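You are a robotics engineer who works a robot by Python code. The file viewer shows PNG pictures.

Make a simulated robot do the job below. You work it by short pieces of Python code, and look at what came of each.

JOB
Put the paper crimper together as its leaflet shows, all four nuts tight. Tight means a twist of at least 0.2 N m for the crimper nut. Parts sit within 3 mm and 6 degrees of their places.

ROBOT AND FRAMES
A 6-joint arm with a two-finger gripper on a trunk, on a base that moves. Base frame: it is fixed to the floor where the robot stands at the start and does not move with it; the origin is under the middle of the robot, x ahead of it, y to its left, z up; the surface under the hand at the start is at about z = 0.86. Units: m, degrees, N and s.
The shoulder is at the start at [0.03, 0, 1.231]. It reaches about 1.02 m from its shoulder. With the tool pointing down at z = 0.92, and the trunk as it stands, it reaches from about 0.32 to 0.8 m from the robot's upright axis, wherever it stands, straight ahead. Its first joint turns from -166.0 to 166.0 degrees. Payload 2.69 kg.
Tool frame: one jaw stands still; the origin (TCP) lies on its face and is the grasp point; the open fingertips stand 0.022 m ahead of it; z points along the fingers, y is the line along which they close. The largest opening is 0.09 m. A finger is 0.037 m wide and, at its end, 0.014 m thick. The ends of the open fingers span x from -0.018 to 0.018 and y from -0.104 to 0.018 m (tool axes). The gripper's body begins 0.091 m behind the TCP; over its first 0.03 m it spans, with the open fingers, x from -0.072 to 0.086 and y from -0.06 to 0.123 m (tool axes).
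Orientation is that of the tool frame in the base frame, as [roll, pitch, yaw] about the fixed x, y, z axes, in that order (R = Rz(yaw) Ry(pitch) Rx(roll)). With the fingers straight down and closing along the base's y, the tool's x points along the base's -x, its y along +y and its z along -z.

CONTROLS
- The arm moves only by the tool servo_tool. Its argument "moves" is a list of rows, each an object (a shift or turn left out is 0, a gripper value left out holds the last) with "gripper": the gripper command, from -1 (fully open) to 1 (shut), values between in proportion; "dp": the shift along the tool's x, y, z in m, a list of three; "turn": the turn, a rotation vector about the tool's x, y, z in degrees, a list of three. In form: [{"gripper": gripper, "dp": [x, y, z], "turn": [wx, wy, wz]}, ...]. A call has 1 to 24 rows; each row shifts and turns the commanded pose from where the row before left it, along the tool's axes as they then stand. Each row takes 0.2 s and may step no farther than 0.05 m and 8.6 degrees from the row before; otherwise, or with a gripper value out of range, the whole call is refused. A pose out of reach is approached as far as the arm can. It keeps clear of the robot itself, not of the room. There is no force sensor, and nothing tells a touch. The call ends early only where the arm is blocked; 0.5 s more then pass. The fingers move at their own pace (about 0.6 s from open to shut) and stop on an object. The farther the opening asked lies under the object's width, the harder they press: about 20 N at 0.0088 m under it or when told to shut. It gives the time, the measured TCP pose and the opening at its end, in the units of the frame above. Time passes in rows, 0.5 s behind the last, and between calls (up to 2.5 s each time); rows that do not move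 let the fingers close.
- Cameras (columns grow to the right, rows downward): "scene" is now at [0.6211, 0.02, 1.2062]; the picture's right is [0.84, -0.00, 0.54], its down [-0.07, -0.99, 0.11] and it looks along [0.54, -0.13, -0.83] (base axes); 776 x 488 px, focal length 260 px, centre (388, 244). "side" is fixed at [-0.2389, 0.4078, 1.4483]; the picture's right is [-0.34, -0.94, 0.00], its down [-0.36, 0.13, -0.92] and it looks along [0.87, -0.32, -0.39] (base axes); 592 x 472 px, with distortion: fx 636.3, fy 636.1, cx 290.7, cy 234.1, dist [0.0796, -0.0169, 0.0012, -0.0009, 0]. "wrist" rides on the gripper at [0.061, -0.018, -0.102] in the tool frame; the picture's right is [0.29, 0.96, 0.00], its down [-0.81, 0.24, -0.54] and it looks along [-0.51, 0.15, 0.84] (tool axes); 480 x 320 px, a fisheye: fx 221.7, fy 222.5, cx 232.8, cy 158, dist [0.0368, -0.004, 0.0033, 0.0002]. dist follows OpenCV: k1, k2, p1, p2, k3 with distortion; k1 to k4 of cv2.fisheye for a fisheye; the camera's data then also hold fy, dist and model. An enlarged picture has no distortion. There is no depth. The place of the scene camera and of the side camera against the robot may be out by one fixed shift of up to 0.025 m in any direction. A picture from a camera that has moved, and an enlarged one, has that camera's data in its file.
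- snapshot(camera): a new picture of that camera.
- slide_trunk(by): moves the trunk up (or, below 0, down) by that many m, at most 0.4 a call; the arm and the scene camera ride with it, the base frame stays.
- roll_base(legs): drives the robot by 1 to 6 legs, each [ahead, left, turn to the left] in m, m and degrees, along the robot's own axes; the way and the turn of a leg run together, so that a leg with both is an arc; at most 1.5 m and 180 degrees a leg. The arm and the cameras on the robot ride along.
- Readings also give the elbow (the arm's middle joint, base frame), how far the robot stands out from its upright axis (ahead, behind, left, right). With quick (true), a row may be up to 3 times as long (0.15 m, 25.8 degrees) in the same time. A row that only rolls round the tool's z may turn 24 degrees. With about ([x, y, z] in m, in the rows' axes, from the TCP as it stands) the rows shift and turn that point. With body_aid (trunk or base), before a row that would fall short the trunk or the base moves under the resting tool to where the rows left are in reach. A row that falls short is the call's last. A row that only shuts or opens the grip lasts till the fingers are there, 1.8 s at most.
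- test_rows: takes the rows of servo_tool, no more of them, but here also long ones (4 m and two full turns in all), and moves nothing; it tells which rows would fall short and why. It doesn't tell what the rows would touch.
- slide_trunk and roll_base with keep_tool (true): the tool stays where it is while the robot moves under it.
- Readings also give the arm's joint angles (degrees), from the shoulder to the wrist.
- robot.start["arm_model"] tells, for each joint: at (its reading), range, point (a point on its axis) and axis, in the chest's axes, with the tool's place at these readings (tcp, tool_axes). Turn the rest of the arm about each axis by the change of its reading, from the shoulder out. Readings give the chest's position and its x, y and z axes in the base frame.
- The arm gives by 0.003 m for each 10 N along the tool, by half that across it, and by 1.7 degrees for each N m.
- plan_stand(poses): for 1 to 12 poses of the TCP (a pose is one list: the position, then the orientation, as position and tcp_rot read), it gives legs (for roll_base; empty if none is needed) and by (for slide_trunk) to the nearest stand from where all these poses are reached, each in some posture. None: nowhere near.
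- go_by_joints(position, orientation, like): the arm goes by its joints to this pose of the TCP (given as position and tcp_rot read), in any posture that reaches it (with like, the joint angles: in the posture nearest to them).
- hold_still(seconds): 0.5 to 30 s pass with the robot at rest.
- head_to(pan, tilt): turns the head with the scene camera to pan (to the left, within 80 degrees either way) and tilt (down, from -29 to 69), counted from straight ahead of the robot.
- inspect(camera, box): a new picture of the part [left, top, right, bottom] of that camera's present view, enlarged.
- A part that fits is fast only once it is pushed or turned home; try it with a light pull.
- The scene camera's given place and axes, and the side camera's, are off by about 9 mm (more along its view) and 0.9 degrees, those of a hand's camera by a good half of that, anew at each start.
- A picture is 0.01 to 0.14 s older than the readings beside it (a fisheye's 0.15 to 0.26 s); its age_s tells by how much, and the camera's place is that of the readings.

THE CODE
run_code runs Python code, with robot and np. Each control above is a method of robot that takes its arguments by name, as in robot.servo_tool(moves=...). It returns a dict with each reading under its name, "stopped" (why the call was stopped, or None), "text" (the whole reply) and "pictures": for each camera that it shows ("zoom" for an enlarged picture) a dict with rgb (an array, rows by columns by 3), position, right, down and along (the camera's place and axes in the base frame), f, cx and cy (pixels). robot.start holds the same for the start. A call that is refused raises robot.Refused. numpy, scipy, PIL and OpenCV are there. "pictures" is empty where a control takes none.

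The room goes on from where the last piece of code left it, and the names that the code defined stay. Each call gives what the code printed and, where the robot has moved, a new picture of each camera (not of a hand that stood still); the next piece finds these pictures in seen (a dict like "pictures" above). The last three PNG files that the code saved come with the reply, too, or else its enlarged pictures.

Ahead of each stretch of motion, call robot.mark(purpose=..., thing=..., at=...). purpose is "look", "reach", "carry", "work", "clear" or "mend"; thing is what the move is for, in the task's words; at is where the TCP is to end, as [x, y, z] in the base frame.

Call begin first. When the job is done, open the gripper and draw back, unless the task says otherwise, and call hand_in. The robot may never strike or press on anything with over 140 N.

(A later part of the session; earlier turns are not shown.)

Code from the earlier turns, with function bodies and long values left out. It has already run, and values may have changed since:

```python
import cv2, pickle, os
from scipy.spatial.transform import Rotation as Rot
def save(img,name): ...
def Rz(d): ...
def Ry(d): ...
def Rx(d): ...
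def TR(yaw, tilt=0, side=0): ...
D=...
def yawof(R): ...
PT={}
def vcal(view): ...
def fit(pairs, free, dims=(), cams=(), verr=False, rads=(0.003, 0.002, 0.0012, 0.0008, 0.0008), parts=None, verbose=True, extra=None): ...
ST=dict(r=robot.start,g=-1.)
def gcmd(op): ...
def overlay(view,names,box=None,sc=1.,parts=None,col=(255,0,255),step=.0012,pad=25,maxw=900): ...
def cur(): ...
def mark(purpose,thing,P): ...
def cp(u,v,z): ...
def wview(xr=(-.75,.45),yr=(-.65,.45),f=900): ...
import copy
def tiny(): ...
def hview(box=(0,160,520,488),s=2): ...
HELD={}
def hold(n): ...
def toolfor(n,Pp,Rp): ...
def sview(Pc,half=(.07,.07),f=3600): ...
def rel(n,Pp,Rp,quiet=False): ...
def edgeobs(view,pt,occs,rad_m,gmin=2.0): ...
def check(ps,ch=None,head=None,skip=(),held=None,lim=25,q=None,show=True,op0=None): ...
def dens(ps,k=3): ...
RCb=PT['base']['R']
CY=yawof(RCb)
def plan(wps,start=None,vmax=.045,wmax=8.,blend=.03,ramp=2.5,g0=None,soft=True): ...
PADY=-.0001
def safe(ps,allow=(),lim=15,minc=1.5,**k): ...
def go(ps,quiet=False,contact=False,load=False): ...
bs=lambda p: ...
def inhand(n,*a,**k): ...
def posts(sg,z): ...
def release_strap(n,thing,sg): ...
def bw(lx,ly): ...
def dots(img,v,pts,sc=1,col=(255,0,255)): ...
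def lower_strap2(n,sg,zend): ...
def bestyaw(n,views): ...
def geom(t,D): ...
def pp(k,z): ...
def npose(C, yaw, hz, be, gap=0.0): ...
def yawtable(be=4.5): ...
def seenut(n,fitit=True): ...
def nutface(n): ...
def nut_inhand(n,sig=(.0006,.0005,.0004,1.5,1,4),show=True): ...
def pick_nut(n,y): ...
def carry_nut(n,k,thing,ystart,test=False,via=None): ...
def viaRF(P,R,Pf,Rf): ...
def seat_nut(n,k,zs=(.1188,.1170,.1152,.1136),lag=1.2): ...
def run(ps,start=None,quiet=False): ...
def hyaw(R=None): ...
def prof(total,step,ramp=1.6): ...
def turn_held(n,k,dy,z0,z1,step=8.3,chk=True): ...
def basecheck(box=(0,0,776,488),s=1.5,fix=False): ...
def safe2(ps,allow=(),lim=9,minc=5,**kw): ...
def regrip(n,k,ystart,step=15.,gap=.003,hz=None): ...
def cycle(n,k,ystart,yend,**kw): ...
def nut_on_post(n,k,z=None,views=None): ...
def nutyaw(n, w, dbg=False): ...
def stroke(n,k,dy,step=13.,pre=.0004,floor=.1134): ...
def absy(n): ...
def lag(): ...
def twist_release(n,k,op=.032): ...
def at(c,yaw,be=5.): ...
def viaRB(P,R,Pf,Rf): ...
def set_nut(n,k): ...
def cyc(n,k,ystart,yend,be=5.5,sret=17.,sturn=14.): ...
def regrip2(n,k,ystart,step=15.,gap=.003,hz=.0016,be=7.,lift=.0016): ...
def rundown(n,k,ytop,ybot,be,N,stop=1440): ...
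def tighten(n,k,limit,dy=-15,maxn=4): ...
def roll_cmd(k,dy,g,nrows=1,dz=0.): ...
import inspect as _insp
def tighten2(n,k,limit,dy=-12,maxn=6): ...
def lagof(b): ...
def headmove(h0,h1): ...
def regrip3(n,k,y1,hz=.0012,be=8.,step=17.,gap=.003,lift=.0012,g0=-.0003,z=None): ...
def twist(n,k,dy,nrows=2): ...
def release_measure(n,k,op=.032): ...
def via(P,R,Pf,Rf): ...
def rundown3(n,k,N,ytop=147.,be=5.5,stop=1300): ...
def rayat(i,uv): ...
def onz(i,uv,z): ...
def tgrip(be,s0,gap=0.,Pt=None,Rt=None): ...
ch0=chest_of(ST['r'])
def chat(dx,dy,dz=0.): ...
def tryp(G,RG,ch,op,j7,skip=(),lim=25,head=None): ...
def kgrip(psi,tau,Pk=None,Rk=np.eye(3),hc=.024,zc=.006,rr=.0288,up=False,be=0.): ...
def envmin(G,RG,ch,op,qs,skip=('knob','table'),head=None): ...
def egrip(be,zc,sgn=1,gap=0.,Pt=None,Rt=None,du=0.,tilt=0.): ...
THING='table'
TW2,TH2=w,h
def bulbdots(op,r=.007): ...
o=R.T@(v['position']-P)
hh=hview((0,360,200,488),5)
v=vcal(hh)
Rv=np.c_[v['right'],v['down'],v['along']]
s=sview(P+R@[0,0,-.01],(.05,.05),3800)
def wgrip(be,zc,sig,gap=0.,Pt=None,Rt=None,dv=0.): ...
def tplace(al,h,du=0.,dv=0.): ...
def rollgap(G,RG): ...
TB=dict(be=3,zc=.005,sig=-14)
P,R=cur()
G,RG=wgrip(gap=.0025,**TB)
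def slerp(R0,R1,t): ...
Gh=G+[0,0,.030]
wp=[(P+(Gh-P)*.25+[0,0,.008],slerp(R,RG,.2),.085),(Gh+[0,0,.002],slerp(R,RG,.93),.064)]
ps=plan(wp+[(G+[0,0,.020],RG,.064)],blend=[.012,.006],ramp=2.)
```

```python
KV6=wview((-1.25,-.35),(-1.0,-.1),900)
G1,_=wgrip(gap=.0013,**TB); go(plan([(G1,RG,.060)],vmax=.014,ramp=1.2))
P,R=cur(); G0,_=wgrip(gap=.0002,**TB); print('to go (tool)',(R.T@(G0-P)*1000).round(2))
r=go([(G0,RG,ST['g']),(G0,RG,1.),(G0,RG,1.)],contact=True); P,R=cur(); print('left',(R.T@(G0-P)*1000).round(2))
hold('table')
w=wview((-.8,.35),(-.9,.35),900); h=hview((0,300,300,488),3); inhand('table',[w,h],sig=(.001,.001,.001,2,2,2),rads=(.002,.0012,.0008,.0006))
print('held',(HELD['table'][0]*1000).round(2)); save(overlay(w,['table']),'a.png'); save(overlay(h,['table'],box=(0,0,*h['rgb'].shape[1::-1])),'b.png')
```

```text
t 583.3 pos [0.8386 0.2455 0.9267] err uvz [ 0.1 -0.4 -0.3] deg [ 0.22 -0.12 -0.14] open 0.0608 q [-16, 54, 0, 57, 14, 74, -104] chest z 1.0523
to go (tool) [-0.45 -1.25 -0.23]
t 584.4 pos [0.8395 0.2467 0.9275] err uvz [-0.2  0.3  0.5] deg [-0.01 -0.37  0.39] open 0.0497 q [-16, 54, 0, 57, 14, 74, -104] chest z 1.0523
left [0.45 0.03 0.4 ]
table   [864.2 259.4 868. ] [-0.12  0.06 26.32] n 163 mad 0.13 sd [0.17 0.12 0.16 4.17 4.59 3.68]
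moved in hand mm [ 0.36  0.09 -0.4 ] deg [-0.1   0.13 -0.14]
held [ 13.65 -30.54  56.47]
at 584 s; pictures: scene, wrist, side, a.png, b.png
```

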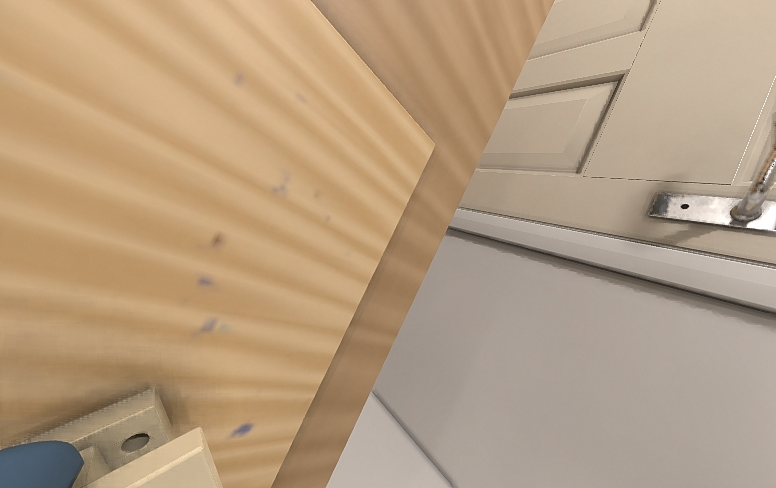

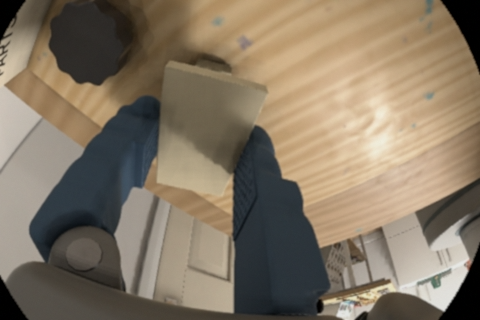

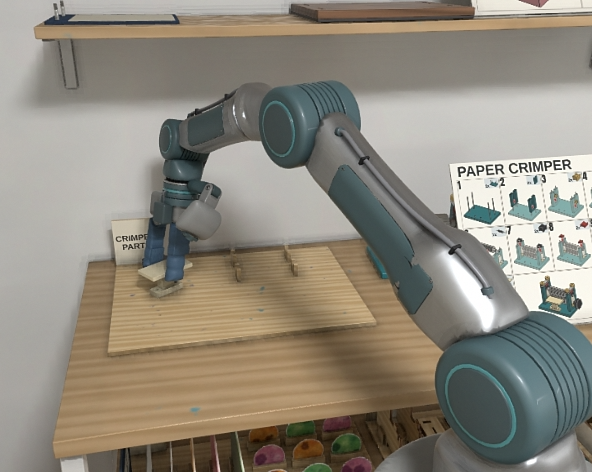

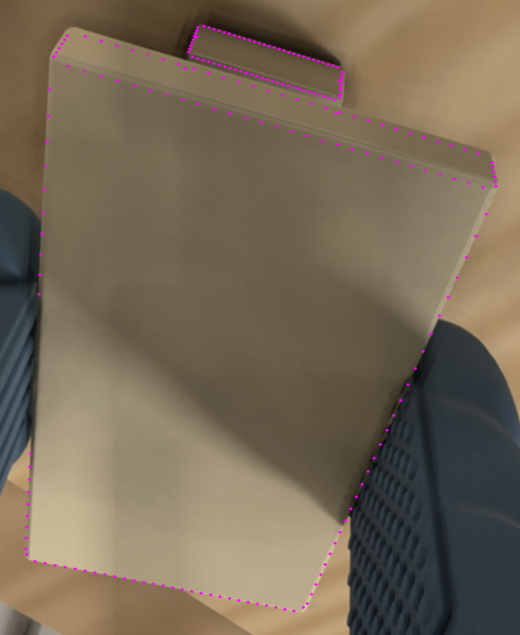

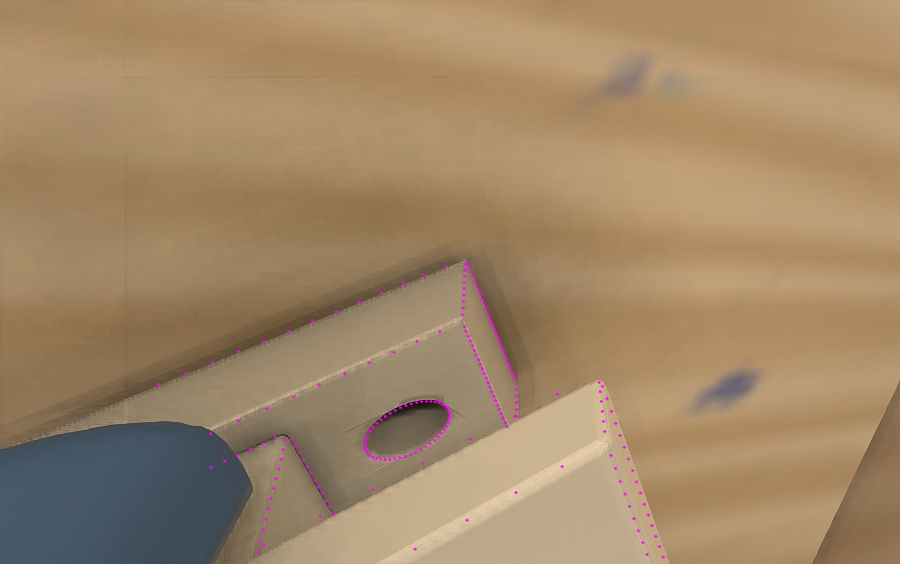

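```python
KV7=wview((-1.35,-.35),(-1.05,-.1),900); AL=15
P,R=cur(); n='table'; y0=yawof(PT[n]['R'])
Pf,Rf=toolfor(n,*tplace(AL,.0165,-.002))
def tpose(x,y,z,yw,al): return toolfor(n,np.array([x,y,z]),Rz(yw)@Ry(al))
yE=CY+180-360
wp=[(P+[0,0,.035],R),tpose(.835,.16,.935,y0-60,2),tpose(.80,-.02,.955,y0-140,8),tpose(.775,-.19,.945,yE+14,12),toolfor(n,*tplace(AL-1,.045,-.008,.004))]
ps=plan(wp+[(Pf,Rf)],vmax=.04,blend=[.02,.06,.06,.04,.015]); print(len(ps))
safe(ps,allow=('board',),held=n,lim=25,minc=2); print(min(rollgap(p,r) for p,r,g in ps[-8:]))
```

```text
32
rows 64 ik err 0.0000 q end [ 20.  33.  94. -20.  35. 100.] max dq [1. 1. 2. 1. 1. 4.] {'nutC:fix': (-8.9, 53), 'strap2:fix': (-3.6, 54), 'nutC/held': (-1.5, 50), 'base:fix': (0.9, 54), 'rollB:fix': (1.8, 63), 'frA:fix': (4.8, 54), 'base/held': (7.7, 63), 'board/held': (8.3, 0), 'strap2/held': (9.8, 50), 'frA/held': (9.8, 50), 'leaflet:body': (12, 57), 'red1:fix': (18, 55), 'rollA:fix': (18, 63), 'rollB/held': (22, 61), 'black1:fix': (23, 55)}
UNSAFE {'nutC:fix': (-8.9, 53), 'nutC/held': (-1.5, 50), 'strap2:fix': (-3.6, 54), 'rollB:fix': (1.8, 63), 'base:fix': (0.9, 54)}
3.9831050542874746
at 584 s; pictures: 4261_zoom.png, 4262_zoom.png, 4263_zoom.png
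```

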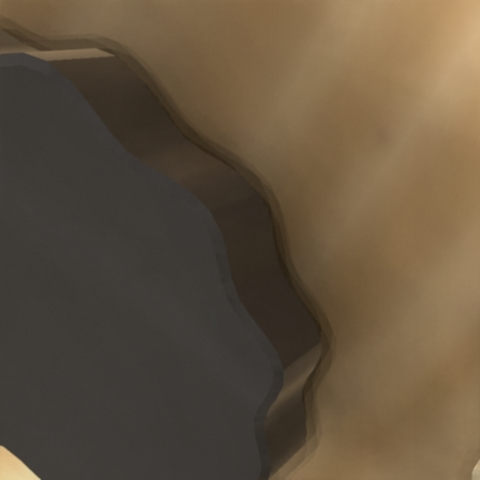

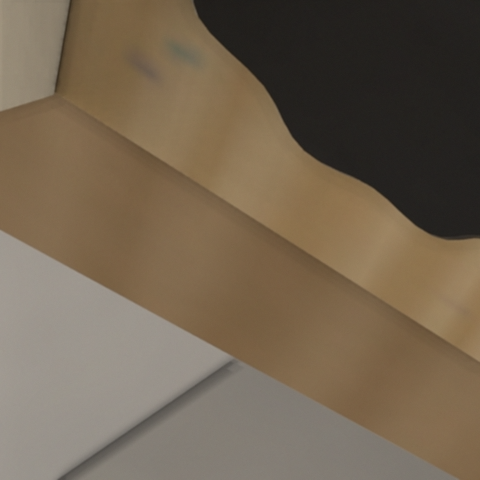

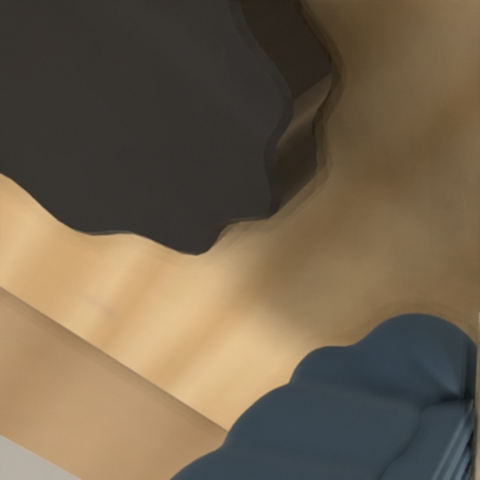

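```python
def tp2(u,v,h,dyaw,al): return toolfor(n,cp(u,v,h),RCb@Rz(dyaw)@Ry(-al)@Rz(180))
wp=[(P+[0,0,.035],R),tpose(.835,.16,.94,y0-65,1),tpose(.81,-.02,.975,y0-150,3),tp2(-.062,.095,.098,8,4),tp2(-.063,.016,.088,0,6),tp2(-.064,.004,.045,0,12)]
bl=[.02,.06,.06,.04,.02,.015]
ps=plan(wp+[(Pf,Rf)],vmax=.04,blend=bl); print(len(ps))
safe(ps,allow=('board',),held=n,lim=25,minc=2); print(min(rollgap(p,r) for p,r,g in dens(ps,2)[-16:])); tiny()
```

```text
34
rows 68 ik err 0.0000 q end [ 20.  33.  94. -20.  35. 100.] max dq [2. 1. 4. 1. 6. 4.] {'rollB:fix': (1.8, 67), 'strap2/held': (5.9, 54), 'frA/held': (6.2, 54), 'nutC:fix': (6.5, 57), 'base/held': (7.7, 67), 'board/held': (8.2, 0), 'nutC/held': (8.8, 54), 'base:fix': (12, 57), 'leaflet:body': (13, 61), 'strap2:fix': (18, 57), 'rollA:fix': (18, 67), 'rollB/held': (22, 65)}
UNSAFE {'rollB:fix': (1.8, 67)}
3.9831050542874746
at 584 s; pictures: a.png
```

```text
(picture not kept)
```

```python
wp=[(P+[0,0,.035],R),tpose(.835,.16,.94,y0-65,1),tpose(.808,-.02,.975,y0-150,3),tp2(-.068,.095,.098,8,4),tp2(-.068,.010,.088,0,5.5),tp2(-.066,.002,.045,0,11.5)]
ps=plan(wp+[(Pf,Rf)],vmax=.04,blend=bl); print(len(ps))
if safe(ps,allow=('board','rollB:fix'),held=n,lim=16,minc=6):
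    mark('carry',THING,toolfor(n,*tplace(AL,.0065))[0]); go(ps)
    o=HELD[n][0].copy(); w=wview((-.8,.35),(-.9,.35),900); h=hview((0,300,300,488),3); inhand('table',[w,h],sig=(.001,.001,.001,2,2,2),rads=(.002,.0012,.0008,.0006))
    rel(n,*tplace(AL,.0165,-.002))
    save(overlay(w,['table','base','rollB'],box=(0,0,*w['rgb'].shape[1::-1])),'a.png'); save(overlay(h,['table','base','rollB'],box=(0,0,*h['rgb'].shape[1::-1])),'b.png')
    s=sview(cp(-.055,0,.03),(.07,.055),3600); save(overlay(s,['table','base'],box=(0,0,*s['rgb'].shape[1::-1]),sc=2),'c.png')
```

```text
34
rows 68 ik err 0.0000 q end [ 20.  33.  94. -20.  35. 100.] max dq [2. 1. 4. 1. 5. 4.] {'rollB:fix': (1.8, 67), 'nutC:fix': (6.4, 57), 'base/held': (7.7, 67), 'board/held': (8.3, 0), 'leaflet:body': (10, 61), 'strap2/held': (11, 54), 'frA/held': (12, 54), 'nutC/held': (13, 54), 'base:fix': (15, 57)}
t 592.7 pos [ 0.7797 -0.2646  0.9546] err uvz [-1.3 -0.2 -1.2] deg [ 0.16 -0.13 -0.27] open 0.0493 q [20, 32, 0, 95, -21, 35, 101] chest z 1.053
table   [ 768.7 -261.8  888.7] [ -0.53  14.79 166.63] n 86 mad 0.12 sd [0.4  0.22 0.24 4.2  8.41 4.29]
moved in hand mm [ 0.77 -0.28  1.11] deg [ 0.3   0.33 -0.02]
table off target (u,v,z) mm [-1.03  0.57 -2.47] deg [ 0.52  0.2  -0.21]
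at 593 s; pictures: scene, wrist, side, a.png, b.png, c.png
```

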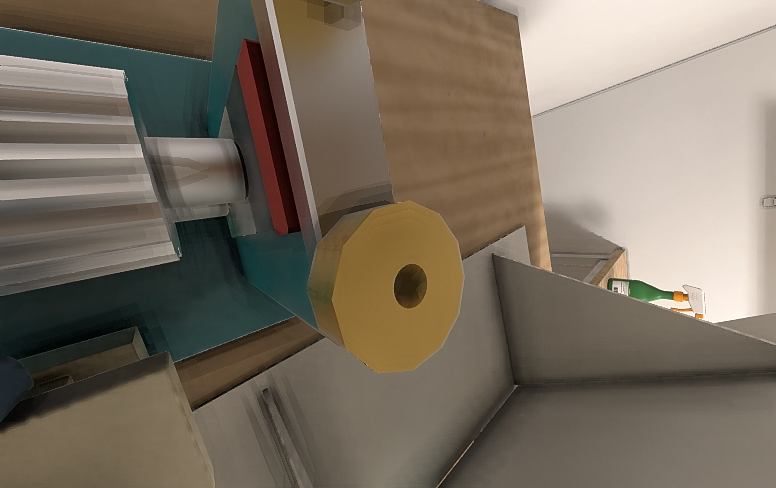

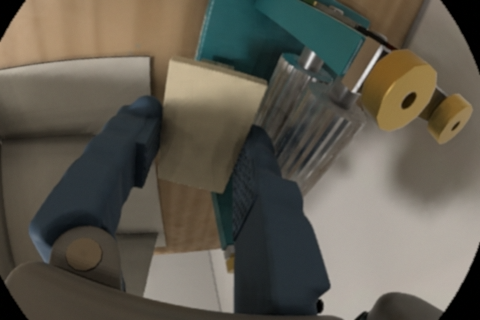

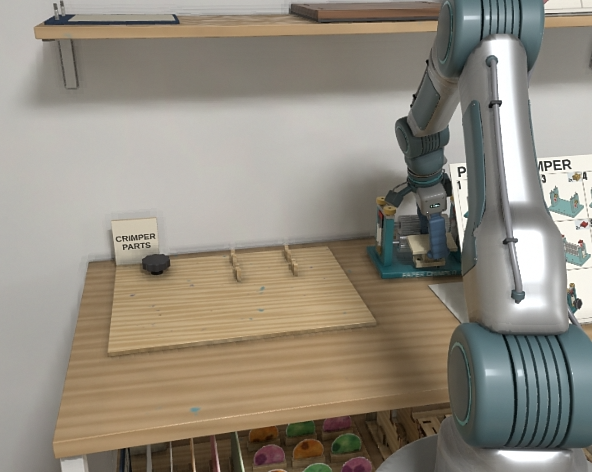

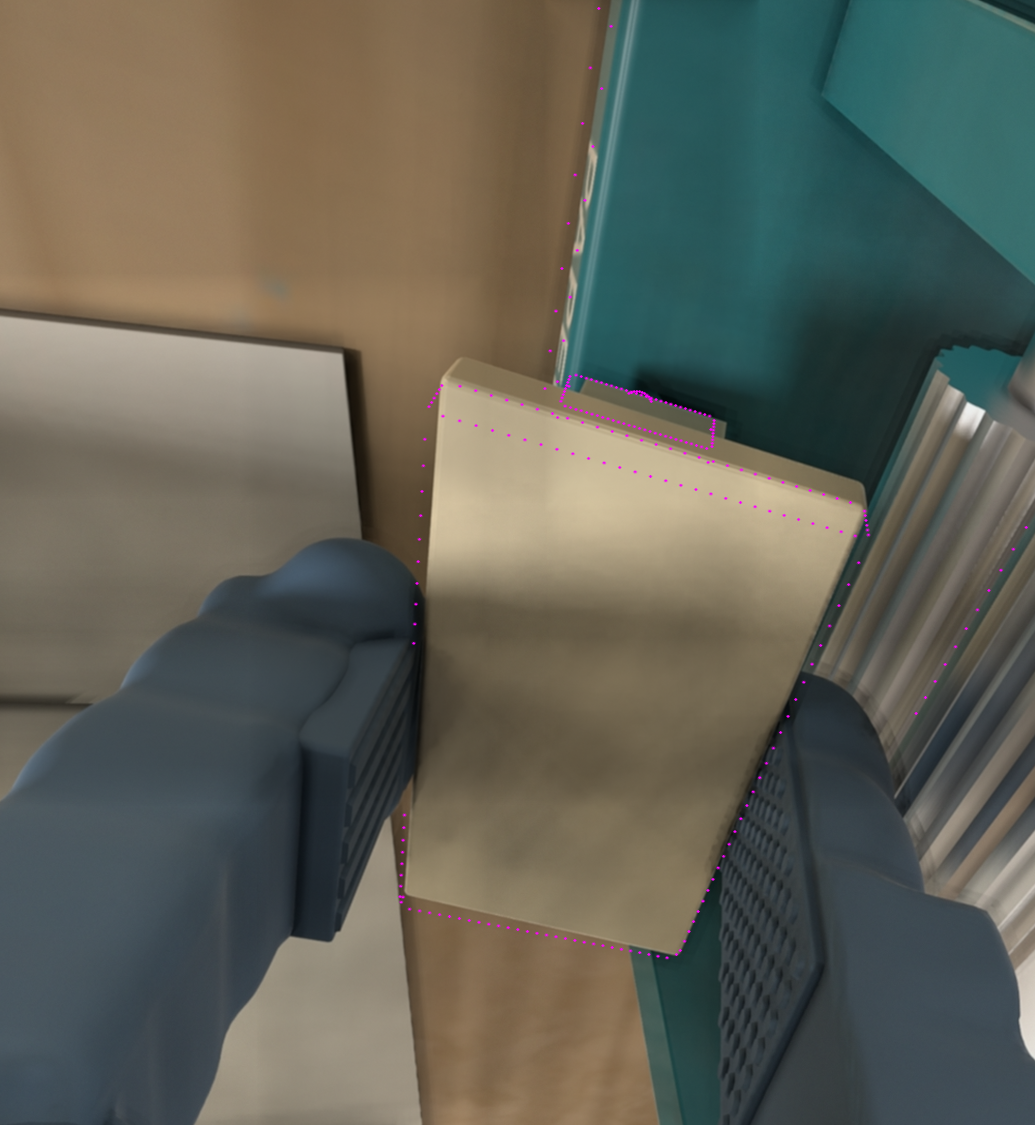

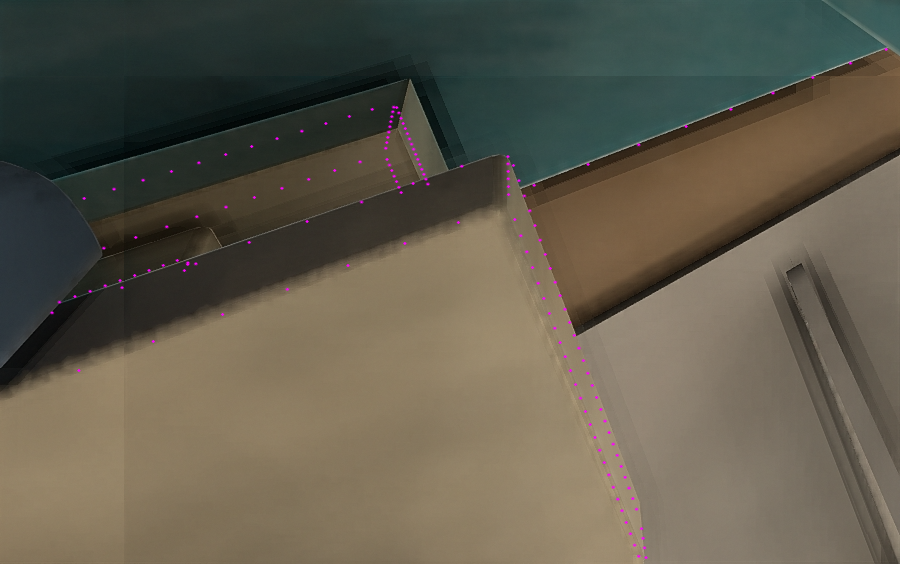

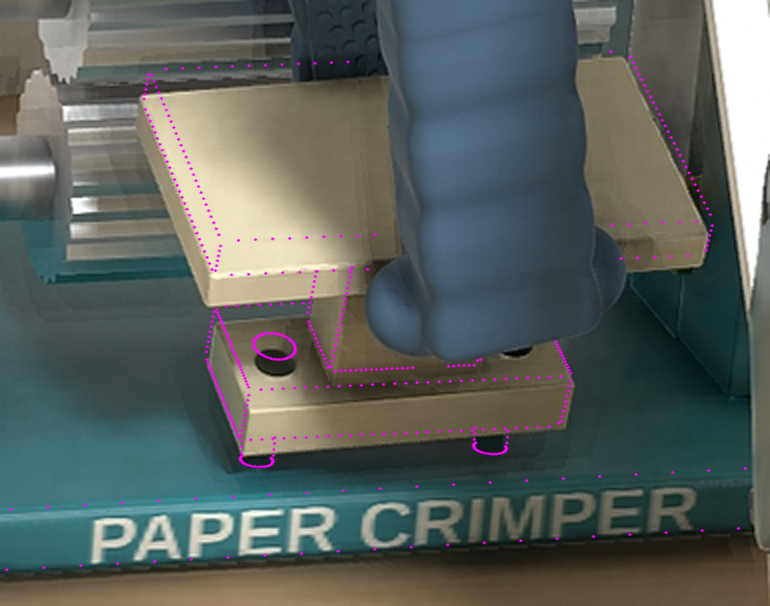

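```python
Ptab=copy.deepcopy(PT['table']); best=None
for dz in (-.003,-.005,-.007):
  for da in (0,3):
    PT['table']=copy.deepcopy(Ptab); PT['table']['P']=Ptab['P']+[0,0,dz]; top=PT['table']['P']+PT['table']['R']@[0,0,.05]; Q=RCb@Ry(-da)@RCb.T; PT['table']['R']=Q@PT['table']['R']; PT['table']['P']=top-PT['table']['R']@[0,0,.05]
    fit([(w,['table']),(h,['table']),(s,['table'])],{'table':'xyzabc'},rads=(.004,.003,.002,.0012,.0008,.0006))
rel(n,*tplace(AL,.0165,-.002)); print(bs(PT['table']['P']),Rot.from_matrix(RCb.T@PT['table']['R']@Rz(180)).as_euler('xyz',degrees=True))
save(overlay(w,['table'],box=(250,250,950,1000)),'a.png'); save(overlay(h,['table'],box=(0,0,*h['rgb'].shape[1::-1])),'b.png'); save(overlay(s,['table','base'],box=(0,0,*s['rgb'].shape[1::-1]),sc=2),'c.png')
```

```text
table   [ 770.9 -264.2  885.7] [  2.02  16.74 166.95] n 321 mad 0.18 sd 
table   [ 771.1 -264.2  886. ] [  1.34  17.18 166.41] n 271 mad 0.27 sd 
table   [ 771.1 -264.5  885.6] [  2.45  17.14 166.68] n 352 mad 0.21 sd 
table   [ 771.1 -264.5  885.6] [  2.43  17.19 166.63] n 355 mad 0.21 sd 
table   [ 770.6 -264.4  885.1] [  2.38  16.3  167.03] n 336 mad 0.26 sd 
table   [ 771.1 -264.5  885.6] [  2.43  17.2  166.63] n 354 mad 0.21 sd 
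table off target (u,v,z) mm [ 1.93 -1.52 -5.6 ] deg [-2.34 -2.19 -1.02]
[-55.06  -1.52  10.9 ] [ -2.4285 -17.1978  -0.3457]
at 593 s; pictures: a.png, b.png, c.png
```

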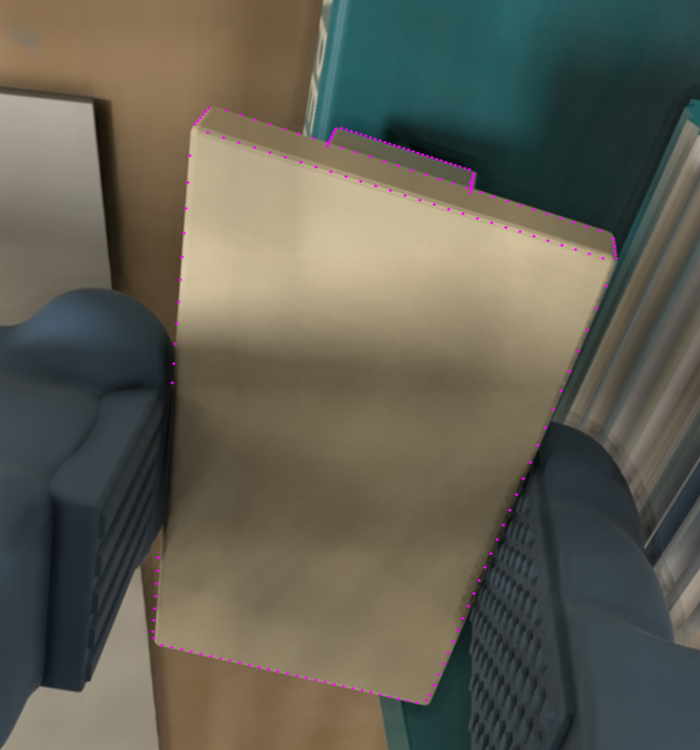

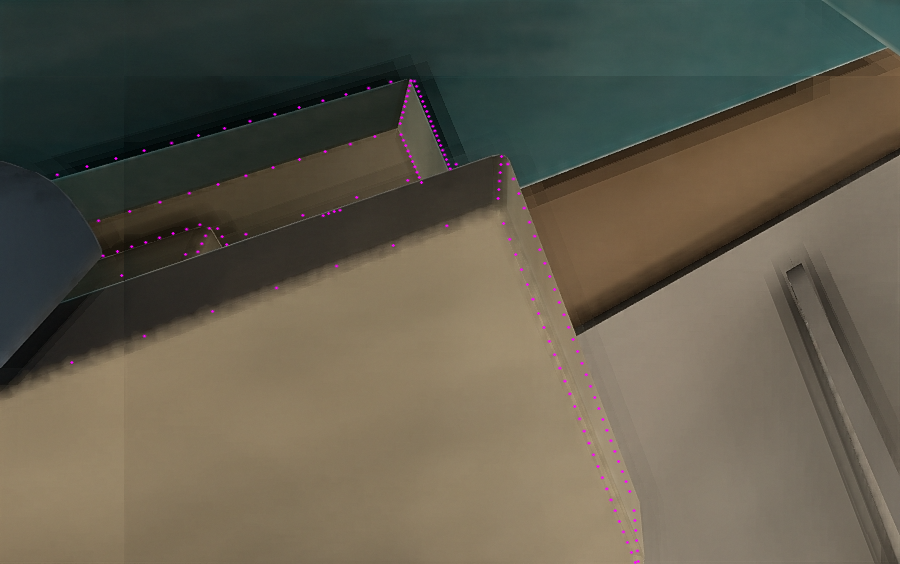

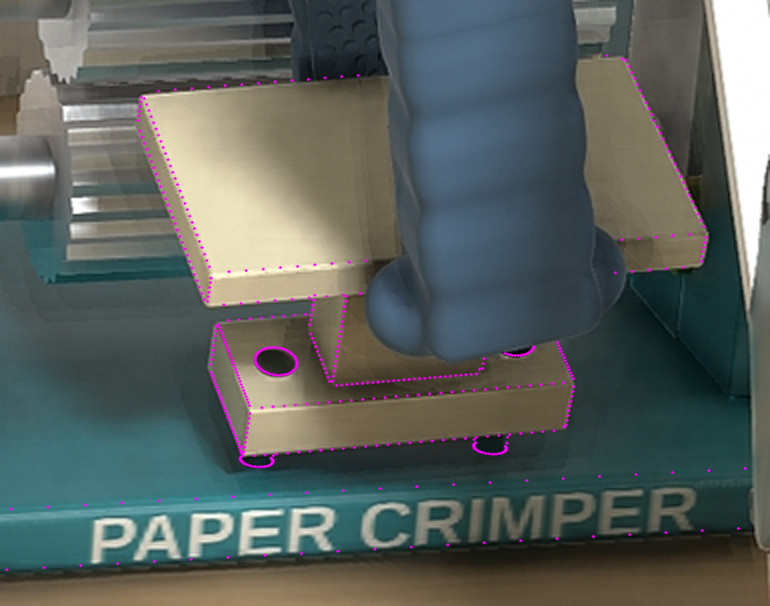

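```python
hold(n)
for al in (17,16,15,14):
    print(al,[round(rollgap(*toolfor(n,*tplace(al,h_,.0002))),1) for h_ in (.0105,.008,.0055)])
al=15.5
ps=[(*toolfor(n,*tplace(16.3,.0108,0.,-.0003)),1.)]+[(*toolfor(n,*tplace(al,h_,du_)),1.) for h_,du_ in ((.0098,0),(.008,.0001),(.006,.0004))]
check(ps,held=n,lim=16)
if min(rollgap(p,r) for p,r,g in ps)>1.5:
    r=go(ps,contact=True,load=True)
    def seetab(rads=(.003,.002,.0012,.0008,.0006)):
        w=wview((-.8,.35),(-.9,.35),900); h=hview((0,300,300,488),3); s=sview(cp(-.055,0,.03),(.07,.055),3600)
        fit([(w,['table']),(h,['table']),(s,['table'])],{'table':'xyzabc'},rads=rads)
        print(bs(PT['table']['P']),Rot.from_matrix(RCb.T@PT['table']['R']@Rz(180)).as_euler('xyz',degrees=True).round(1))
        save(overlay(w,['table'],box=(200,200,1000,1050)),'a.png'); save(overlay(s,['table','base'],box=(0,0,*s['rgb'].shape[1::-1]),sc=2),'c.png'); return w,h,s
    w,h,s=seetab()
```

```text
17 [np.float64(5.0), np.float64(5.4), np.float64(6.0)]
16 [np.float64(4.1), np.float64(4.5), np.float64(5.1)]
15 [np.float64(3.1), np.float64(3.6), np.float64(4.2)]
14 [np.float64(2.2), np.float64(2.7), np.float64(3.3)]
rows 4 ik err 0.0000 q end [ 21.  34.  93. -15.  37.  95.] max dq [0. 1. 1. 0. 1. 0.] {'rollB:fix': (1.6, 1), 'base/held': (2.8, 3), 'rollA:fix': (13, 3)}
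t 594.4 pos [ 0.782  -0.2671  0.9484] err uvz [ 0.3 -0.8 -1.1] deg [-0.06 -0.03  0.11] open 0.0493 q [21, 34, 0, 94, -15, 36, 94] chest z 1.053
table   [ 772.1 -264.   879.6] [  0.03  15.58 166.99] n 361 mad 0.19 sd 
[-54.21  -0.81   4.9 ] [ -0.  -15.6   0. ]
at 594 s; pictures: scene, wrist, side, a.png, c.png
```

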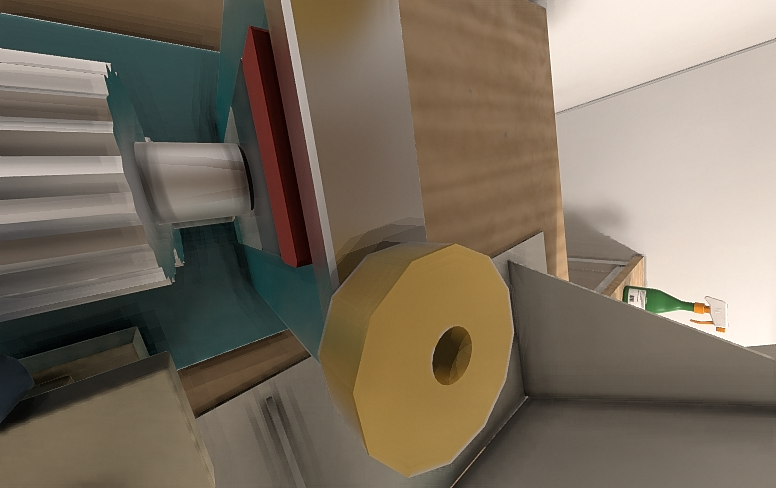

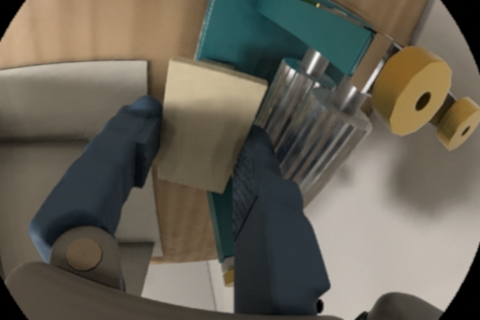

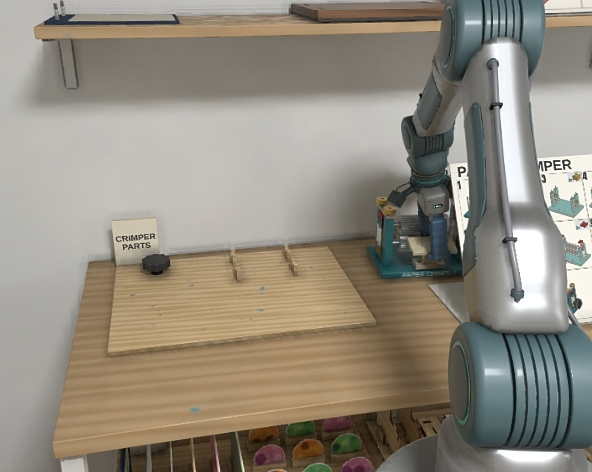

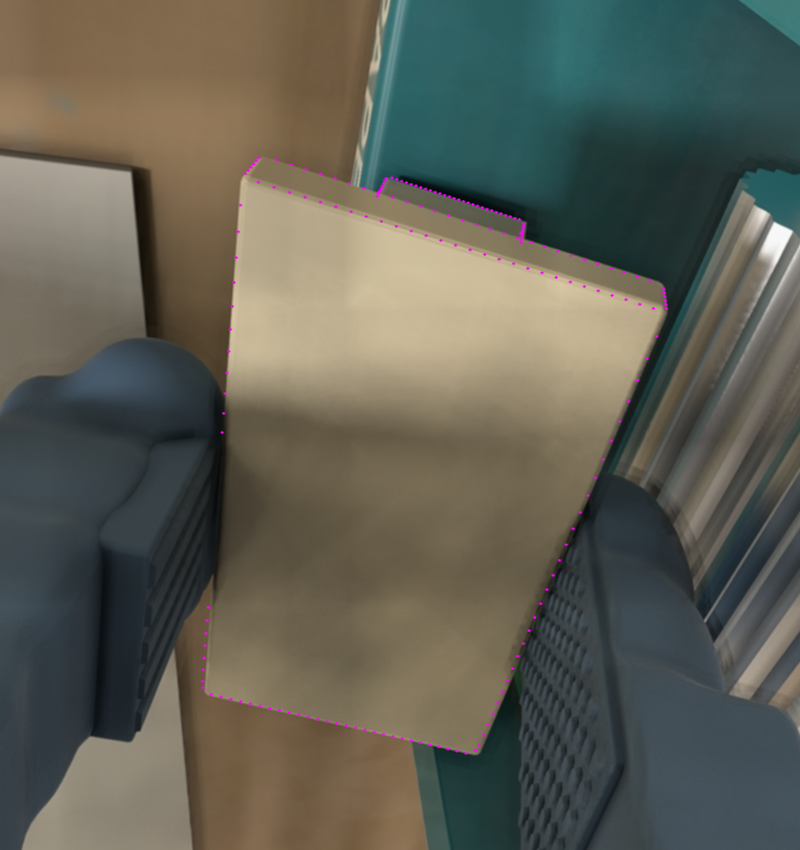

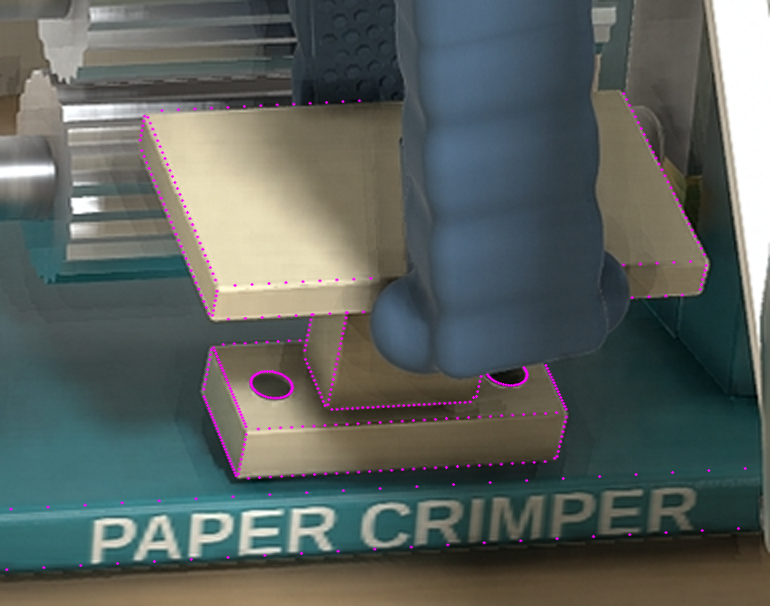

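```python
P,R=cur(); g1=gcmd(.056); up=np.array([0,0,1.]); up=up-R[:,1]*(up@R[:,1]); up/=np.linalg.norm(up); HELD.pop(n,None)
ps=[(P,R,g1),(P+up*.004,R,g1),(P+up*.011,R,g1),(P+up*.019,R,g1)]
check(ps,lim=16,skip=('table',)); print([round(rollgap(p,r),1) for p,r,g in ps])
mark('clear',THING,ps[-1][0]); r=go(ps)
s=sview(cp(-.055,0,.03),(.07,.055),3600); keep=copy.deepcopy(PT['table']); PT['table']['P'],PT['table']['R']=tplace(0,0)
save(overlay(s,['table','base'],box=(0,0,*s['rgb'].shape[1::-1]),sc=2),'c.png')
```

```text
rows 4 ik err 0.0000 q end [ 21.  32.  93. -15.  38.  94.] max dq [0. 1. 0. 0. 1. 0.] {'rollB:fix': (1.9, 0), 'rollA:fix': (12, 0)}
[np.float64(4.3), np.float64(4.5), np.float64(5.6), np.float64(8.5)]
t 595.7 pos [ 0.778  -0.2666  0.9654] err uvz [ 1.2 -0.4 -1.3] deg [0.05 0.09 0.01] open 0.0566 q [21, 32, 0, 93, -15, 38, 94] chest z 1.053
at 596 s; pictures: scene, wrist, side, c.png
```

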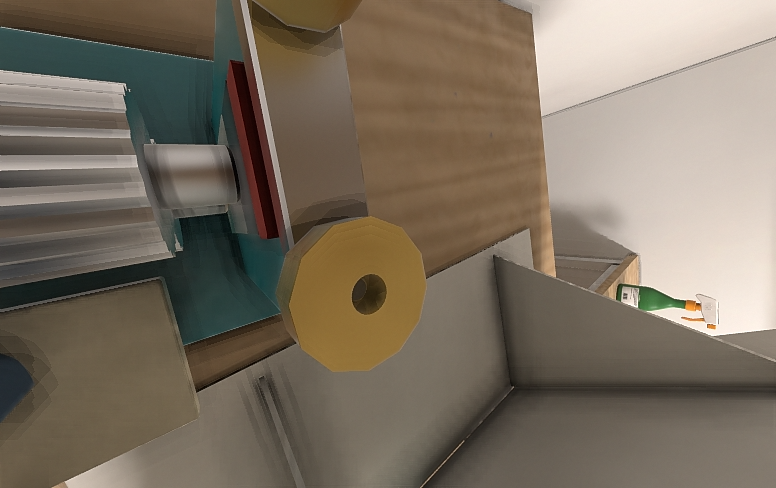

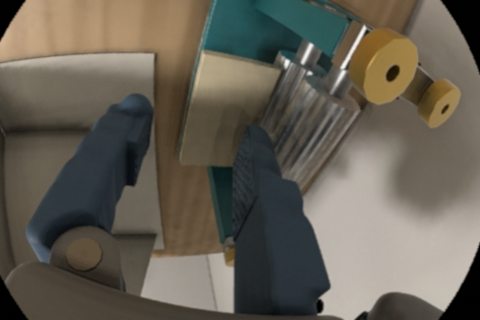

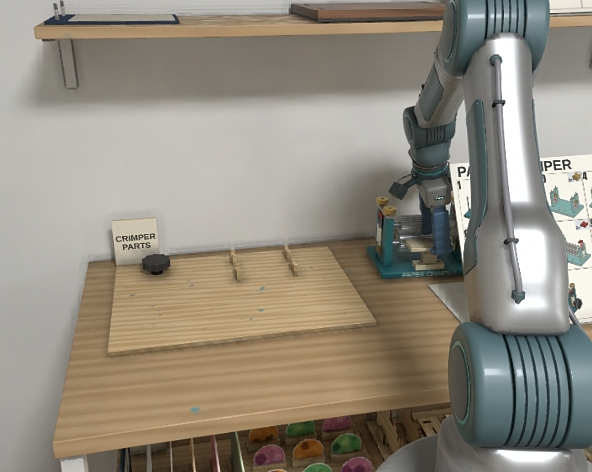

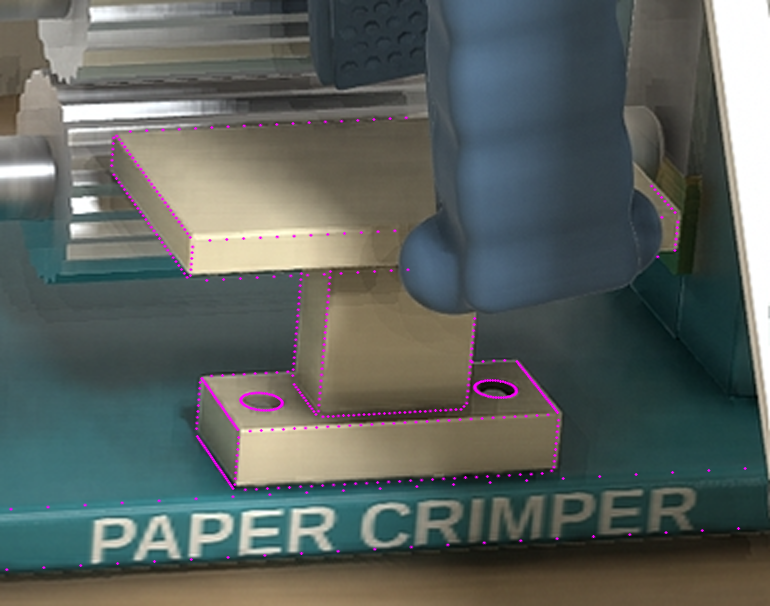

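```python
w=wview((-.6,.5),(-.9,.35),900); h=hview((0,250,300,488),3)
fit([(h,['table']),(s,['table'])],{'table':'xyzabc'},rads=(.002,.0012,.0008,.0006)); print(bs(PT['table']['P']),Rot.from_matrix(RCb.T@PT['table']['R']@Rz(180)).as_euler('xyz',degrees=True).round(1))
fit([(w,['table']),(h,['table']),(s,['table'])],{'table':'xyzabc'},rads=(.002,.0012,.0008,.0006)); print(bs(PT['table']['P']),Rot.from_matrix(RCb.T@PT['table']['R']@Rz(180)).as_euler('xyz',degrees=True).round(1))
s2=sview(cp(-.055,0,.008),(.04,.02),3800); save(cv2.resize(s2['rgb'],None,fx=4,fy=4,interpolation=cv2.INTER_CUBIC),'a.png')
save(overlay(KV7,['knob'],box=(0,0,*KV7['rgb'].shape[1::-1])),'b.png')
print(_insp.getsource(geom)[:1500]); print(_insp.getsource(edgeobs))
```

```text
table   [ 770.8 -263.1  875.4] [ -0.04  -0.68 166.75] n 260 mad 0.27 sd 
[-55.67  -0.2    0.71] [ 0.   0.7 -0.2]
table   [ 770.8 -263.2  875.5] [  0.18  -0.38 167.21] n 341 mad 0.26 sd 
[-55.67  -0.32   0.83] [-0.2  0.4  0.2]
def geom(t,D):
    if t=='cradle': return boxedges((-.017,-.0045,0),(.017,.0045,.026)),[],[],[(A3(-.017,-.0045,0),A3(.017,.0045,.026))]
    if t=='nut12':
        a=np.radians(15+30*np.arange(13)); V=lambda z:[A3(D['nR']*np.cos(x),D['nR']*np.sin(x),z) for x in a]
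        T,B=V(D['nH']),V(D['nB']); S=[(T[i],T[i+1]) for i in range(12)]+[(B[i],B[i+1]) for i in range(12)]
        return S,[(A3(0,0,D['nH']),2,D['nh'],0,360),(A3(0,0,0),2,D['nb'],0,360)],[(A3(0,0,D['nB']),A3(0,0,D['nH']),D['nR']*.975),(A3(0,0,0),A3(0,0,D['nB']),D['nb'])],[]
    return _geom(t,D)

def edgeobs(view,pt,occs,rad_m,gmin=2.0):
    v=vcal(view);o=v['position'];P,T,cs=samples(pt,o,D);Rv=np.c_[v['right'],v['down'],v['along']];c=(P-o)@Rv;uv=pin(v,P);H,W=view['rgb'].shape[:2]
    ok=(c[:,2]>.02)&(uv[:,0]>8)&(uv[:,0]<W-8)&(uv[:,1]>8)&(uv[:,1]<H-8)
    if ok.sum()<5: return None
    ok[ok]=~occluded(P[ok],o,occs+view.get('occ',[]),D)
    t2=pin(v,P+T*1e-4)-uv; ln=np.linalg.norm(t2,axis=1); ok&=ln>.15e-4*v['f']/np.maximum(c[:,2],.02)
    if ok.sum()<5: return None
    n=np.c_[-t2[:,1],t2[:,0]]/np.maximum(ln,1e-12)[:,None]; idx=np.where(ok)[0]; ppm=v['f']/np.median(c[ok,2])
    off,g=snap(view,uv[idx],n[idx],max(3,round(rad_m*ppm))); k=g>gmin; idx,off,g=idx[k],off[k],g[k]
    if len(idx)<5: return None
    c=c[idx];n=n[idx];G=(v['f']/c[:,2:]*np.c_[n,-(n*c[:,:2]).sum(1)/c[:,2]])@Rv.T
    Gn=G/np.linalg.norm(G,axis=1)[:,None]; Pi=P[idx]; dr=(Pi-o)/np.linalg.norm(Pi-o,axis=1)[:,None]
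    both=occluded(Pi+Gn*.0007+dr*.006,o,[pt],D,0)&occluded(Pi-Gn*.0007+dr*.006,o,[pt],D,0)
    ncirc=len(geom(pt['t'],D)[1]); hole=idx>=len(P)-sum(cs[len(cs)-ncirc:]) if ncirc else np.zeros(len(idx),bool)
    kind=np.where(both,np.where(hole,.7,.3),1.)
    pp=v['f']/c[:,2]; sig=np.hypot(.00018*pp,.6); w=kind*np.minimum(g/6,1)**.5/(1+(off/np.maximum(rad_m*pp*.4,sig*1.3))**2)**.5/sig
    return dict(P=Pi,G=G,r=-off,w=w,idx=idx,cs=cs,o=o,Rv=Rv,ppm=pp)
at 596 s; pictures: a.png, b.png
```

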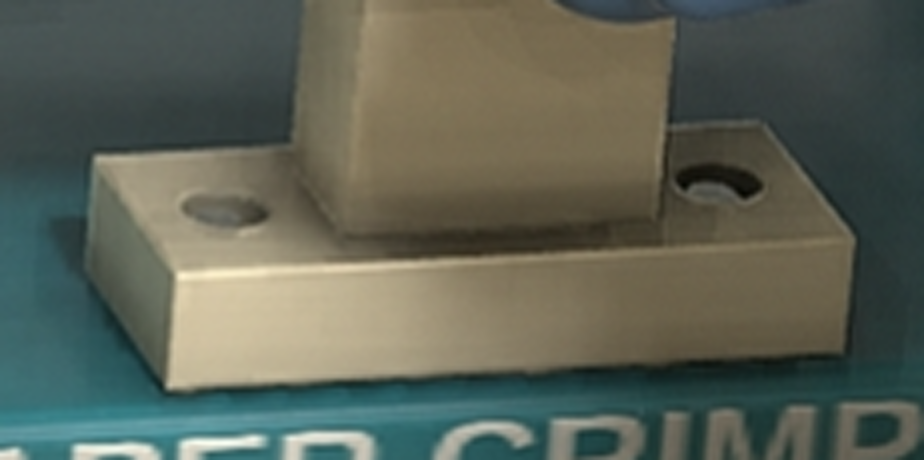

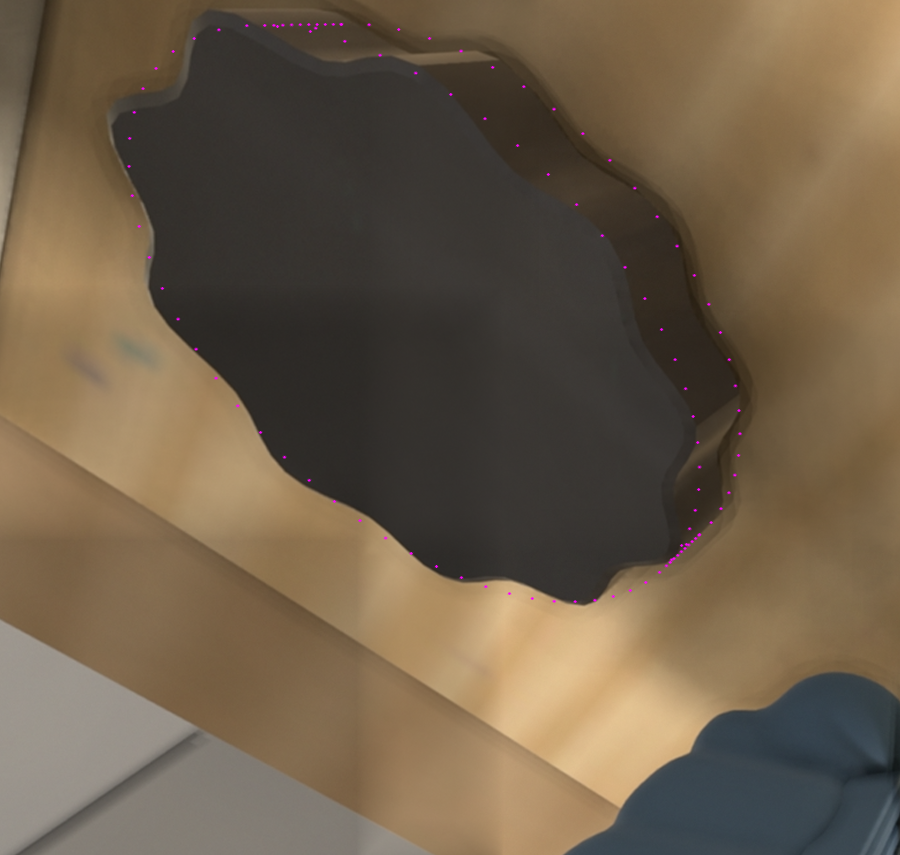

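```python
P,R=cur(); cs=[P+R@[x,y,.022] for x in(-.016,.016) for y in(0,.008)]; c=min(cs,key=lambda p:p[2]); print([bs(p).round(1).tolist() for p in cs])
cb=bs(c); tgt=cp(-.047,cb[1]/1000,.0544-.0012); P1=P+(tgt-c)
ps=plan([(P1+[0,0,.004],R),(P1,R)],vmax=.008,ramp=1.2,blend=.002)
if safe(ps,allow=('table:fix','rollB:fix'),lim=20,minc=4):
    h0=hview((0,250,300,488),3); mark('work',THING,P1); r=go(ps,contact=True,load=True)
    s=sview(cp(-.055,0,.03),(.07,.055),3600); h=hview((0,250,300,488),3)
    fit([(h,['table']),(s,['table'])],{'table':'xyzabc'},rads=(.002,.0012,.0008,.0006)); print(bs(PT['table']['P']),Rot.from_matrix(RCb.T@PT['table']['R']@Rz(180)).as_euler('xyz',degrees=True).round(1))
    P,R=cur(); print('tip corner',bs(P+R@[.016,0,.022]))
    s3=sview(cp(-.055,0,.008),(.04,.02),3800); save(np.vstack([cv2.resize(x['rgb'],None,fx=4,fy=4,interpolation=cv2.INTER_CUBIC) for x in (s2,s3)]),'a.png')
```

```text
[[-42.8, -22.0, 73.1], [-35.1, -21.9, 75.3], [-41.2, 9.4, 67.0], [-33.6, 9.4, 69.2]]
rows 10 ik err 0.0000 q end [ 21.  33.  95. -16.  36.  95.] max dq [0. 0. 0. 0. 0. 0.] {'table:fix': (-0.6, 9), 'rollB:fix': (6.0, 0), 'leaflet:body': (10, 9)}
t 597.3 pos [ 0.773  -0.2652  0.9538] err uvz [0.7 0.2 2.2] deg [-0.01 -0.15 -0.02] open 0.0566 q [21, 32, 0, 95, -15, 36, 94] chest z 1.0511
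table   [ 771.3 -263.6  874.8] [  0.04  -0.32 166.79] n 238 mad 0.29 sd 
[-55.06  -0.6    0.11] [-0.   0.3 -0.2]
tip corner [-46.24   9.57  55.4 ]
at 597 s; pictures: scene, wrist, side, a.png
```

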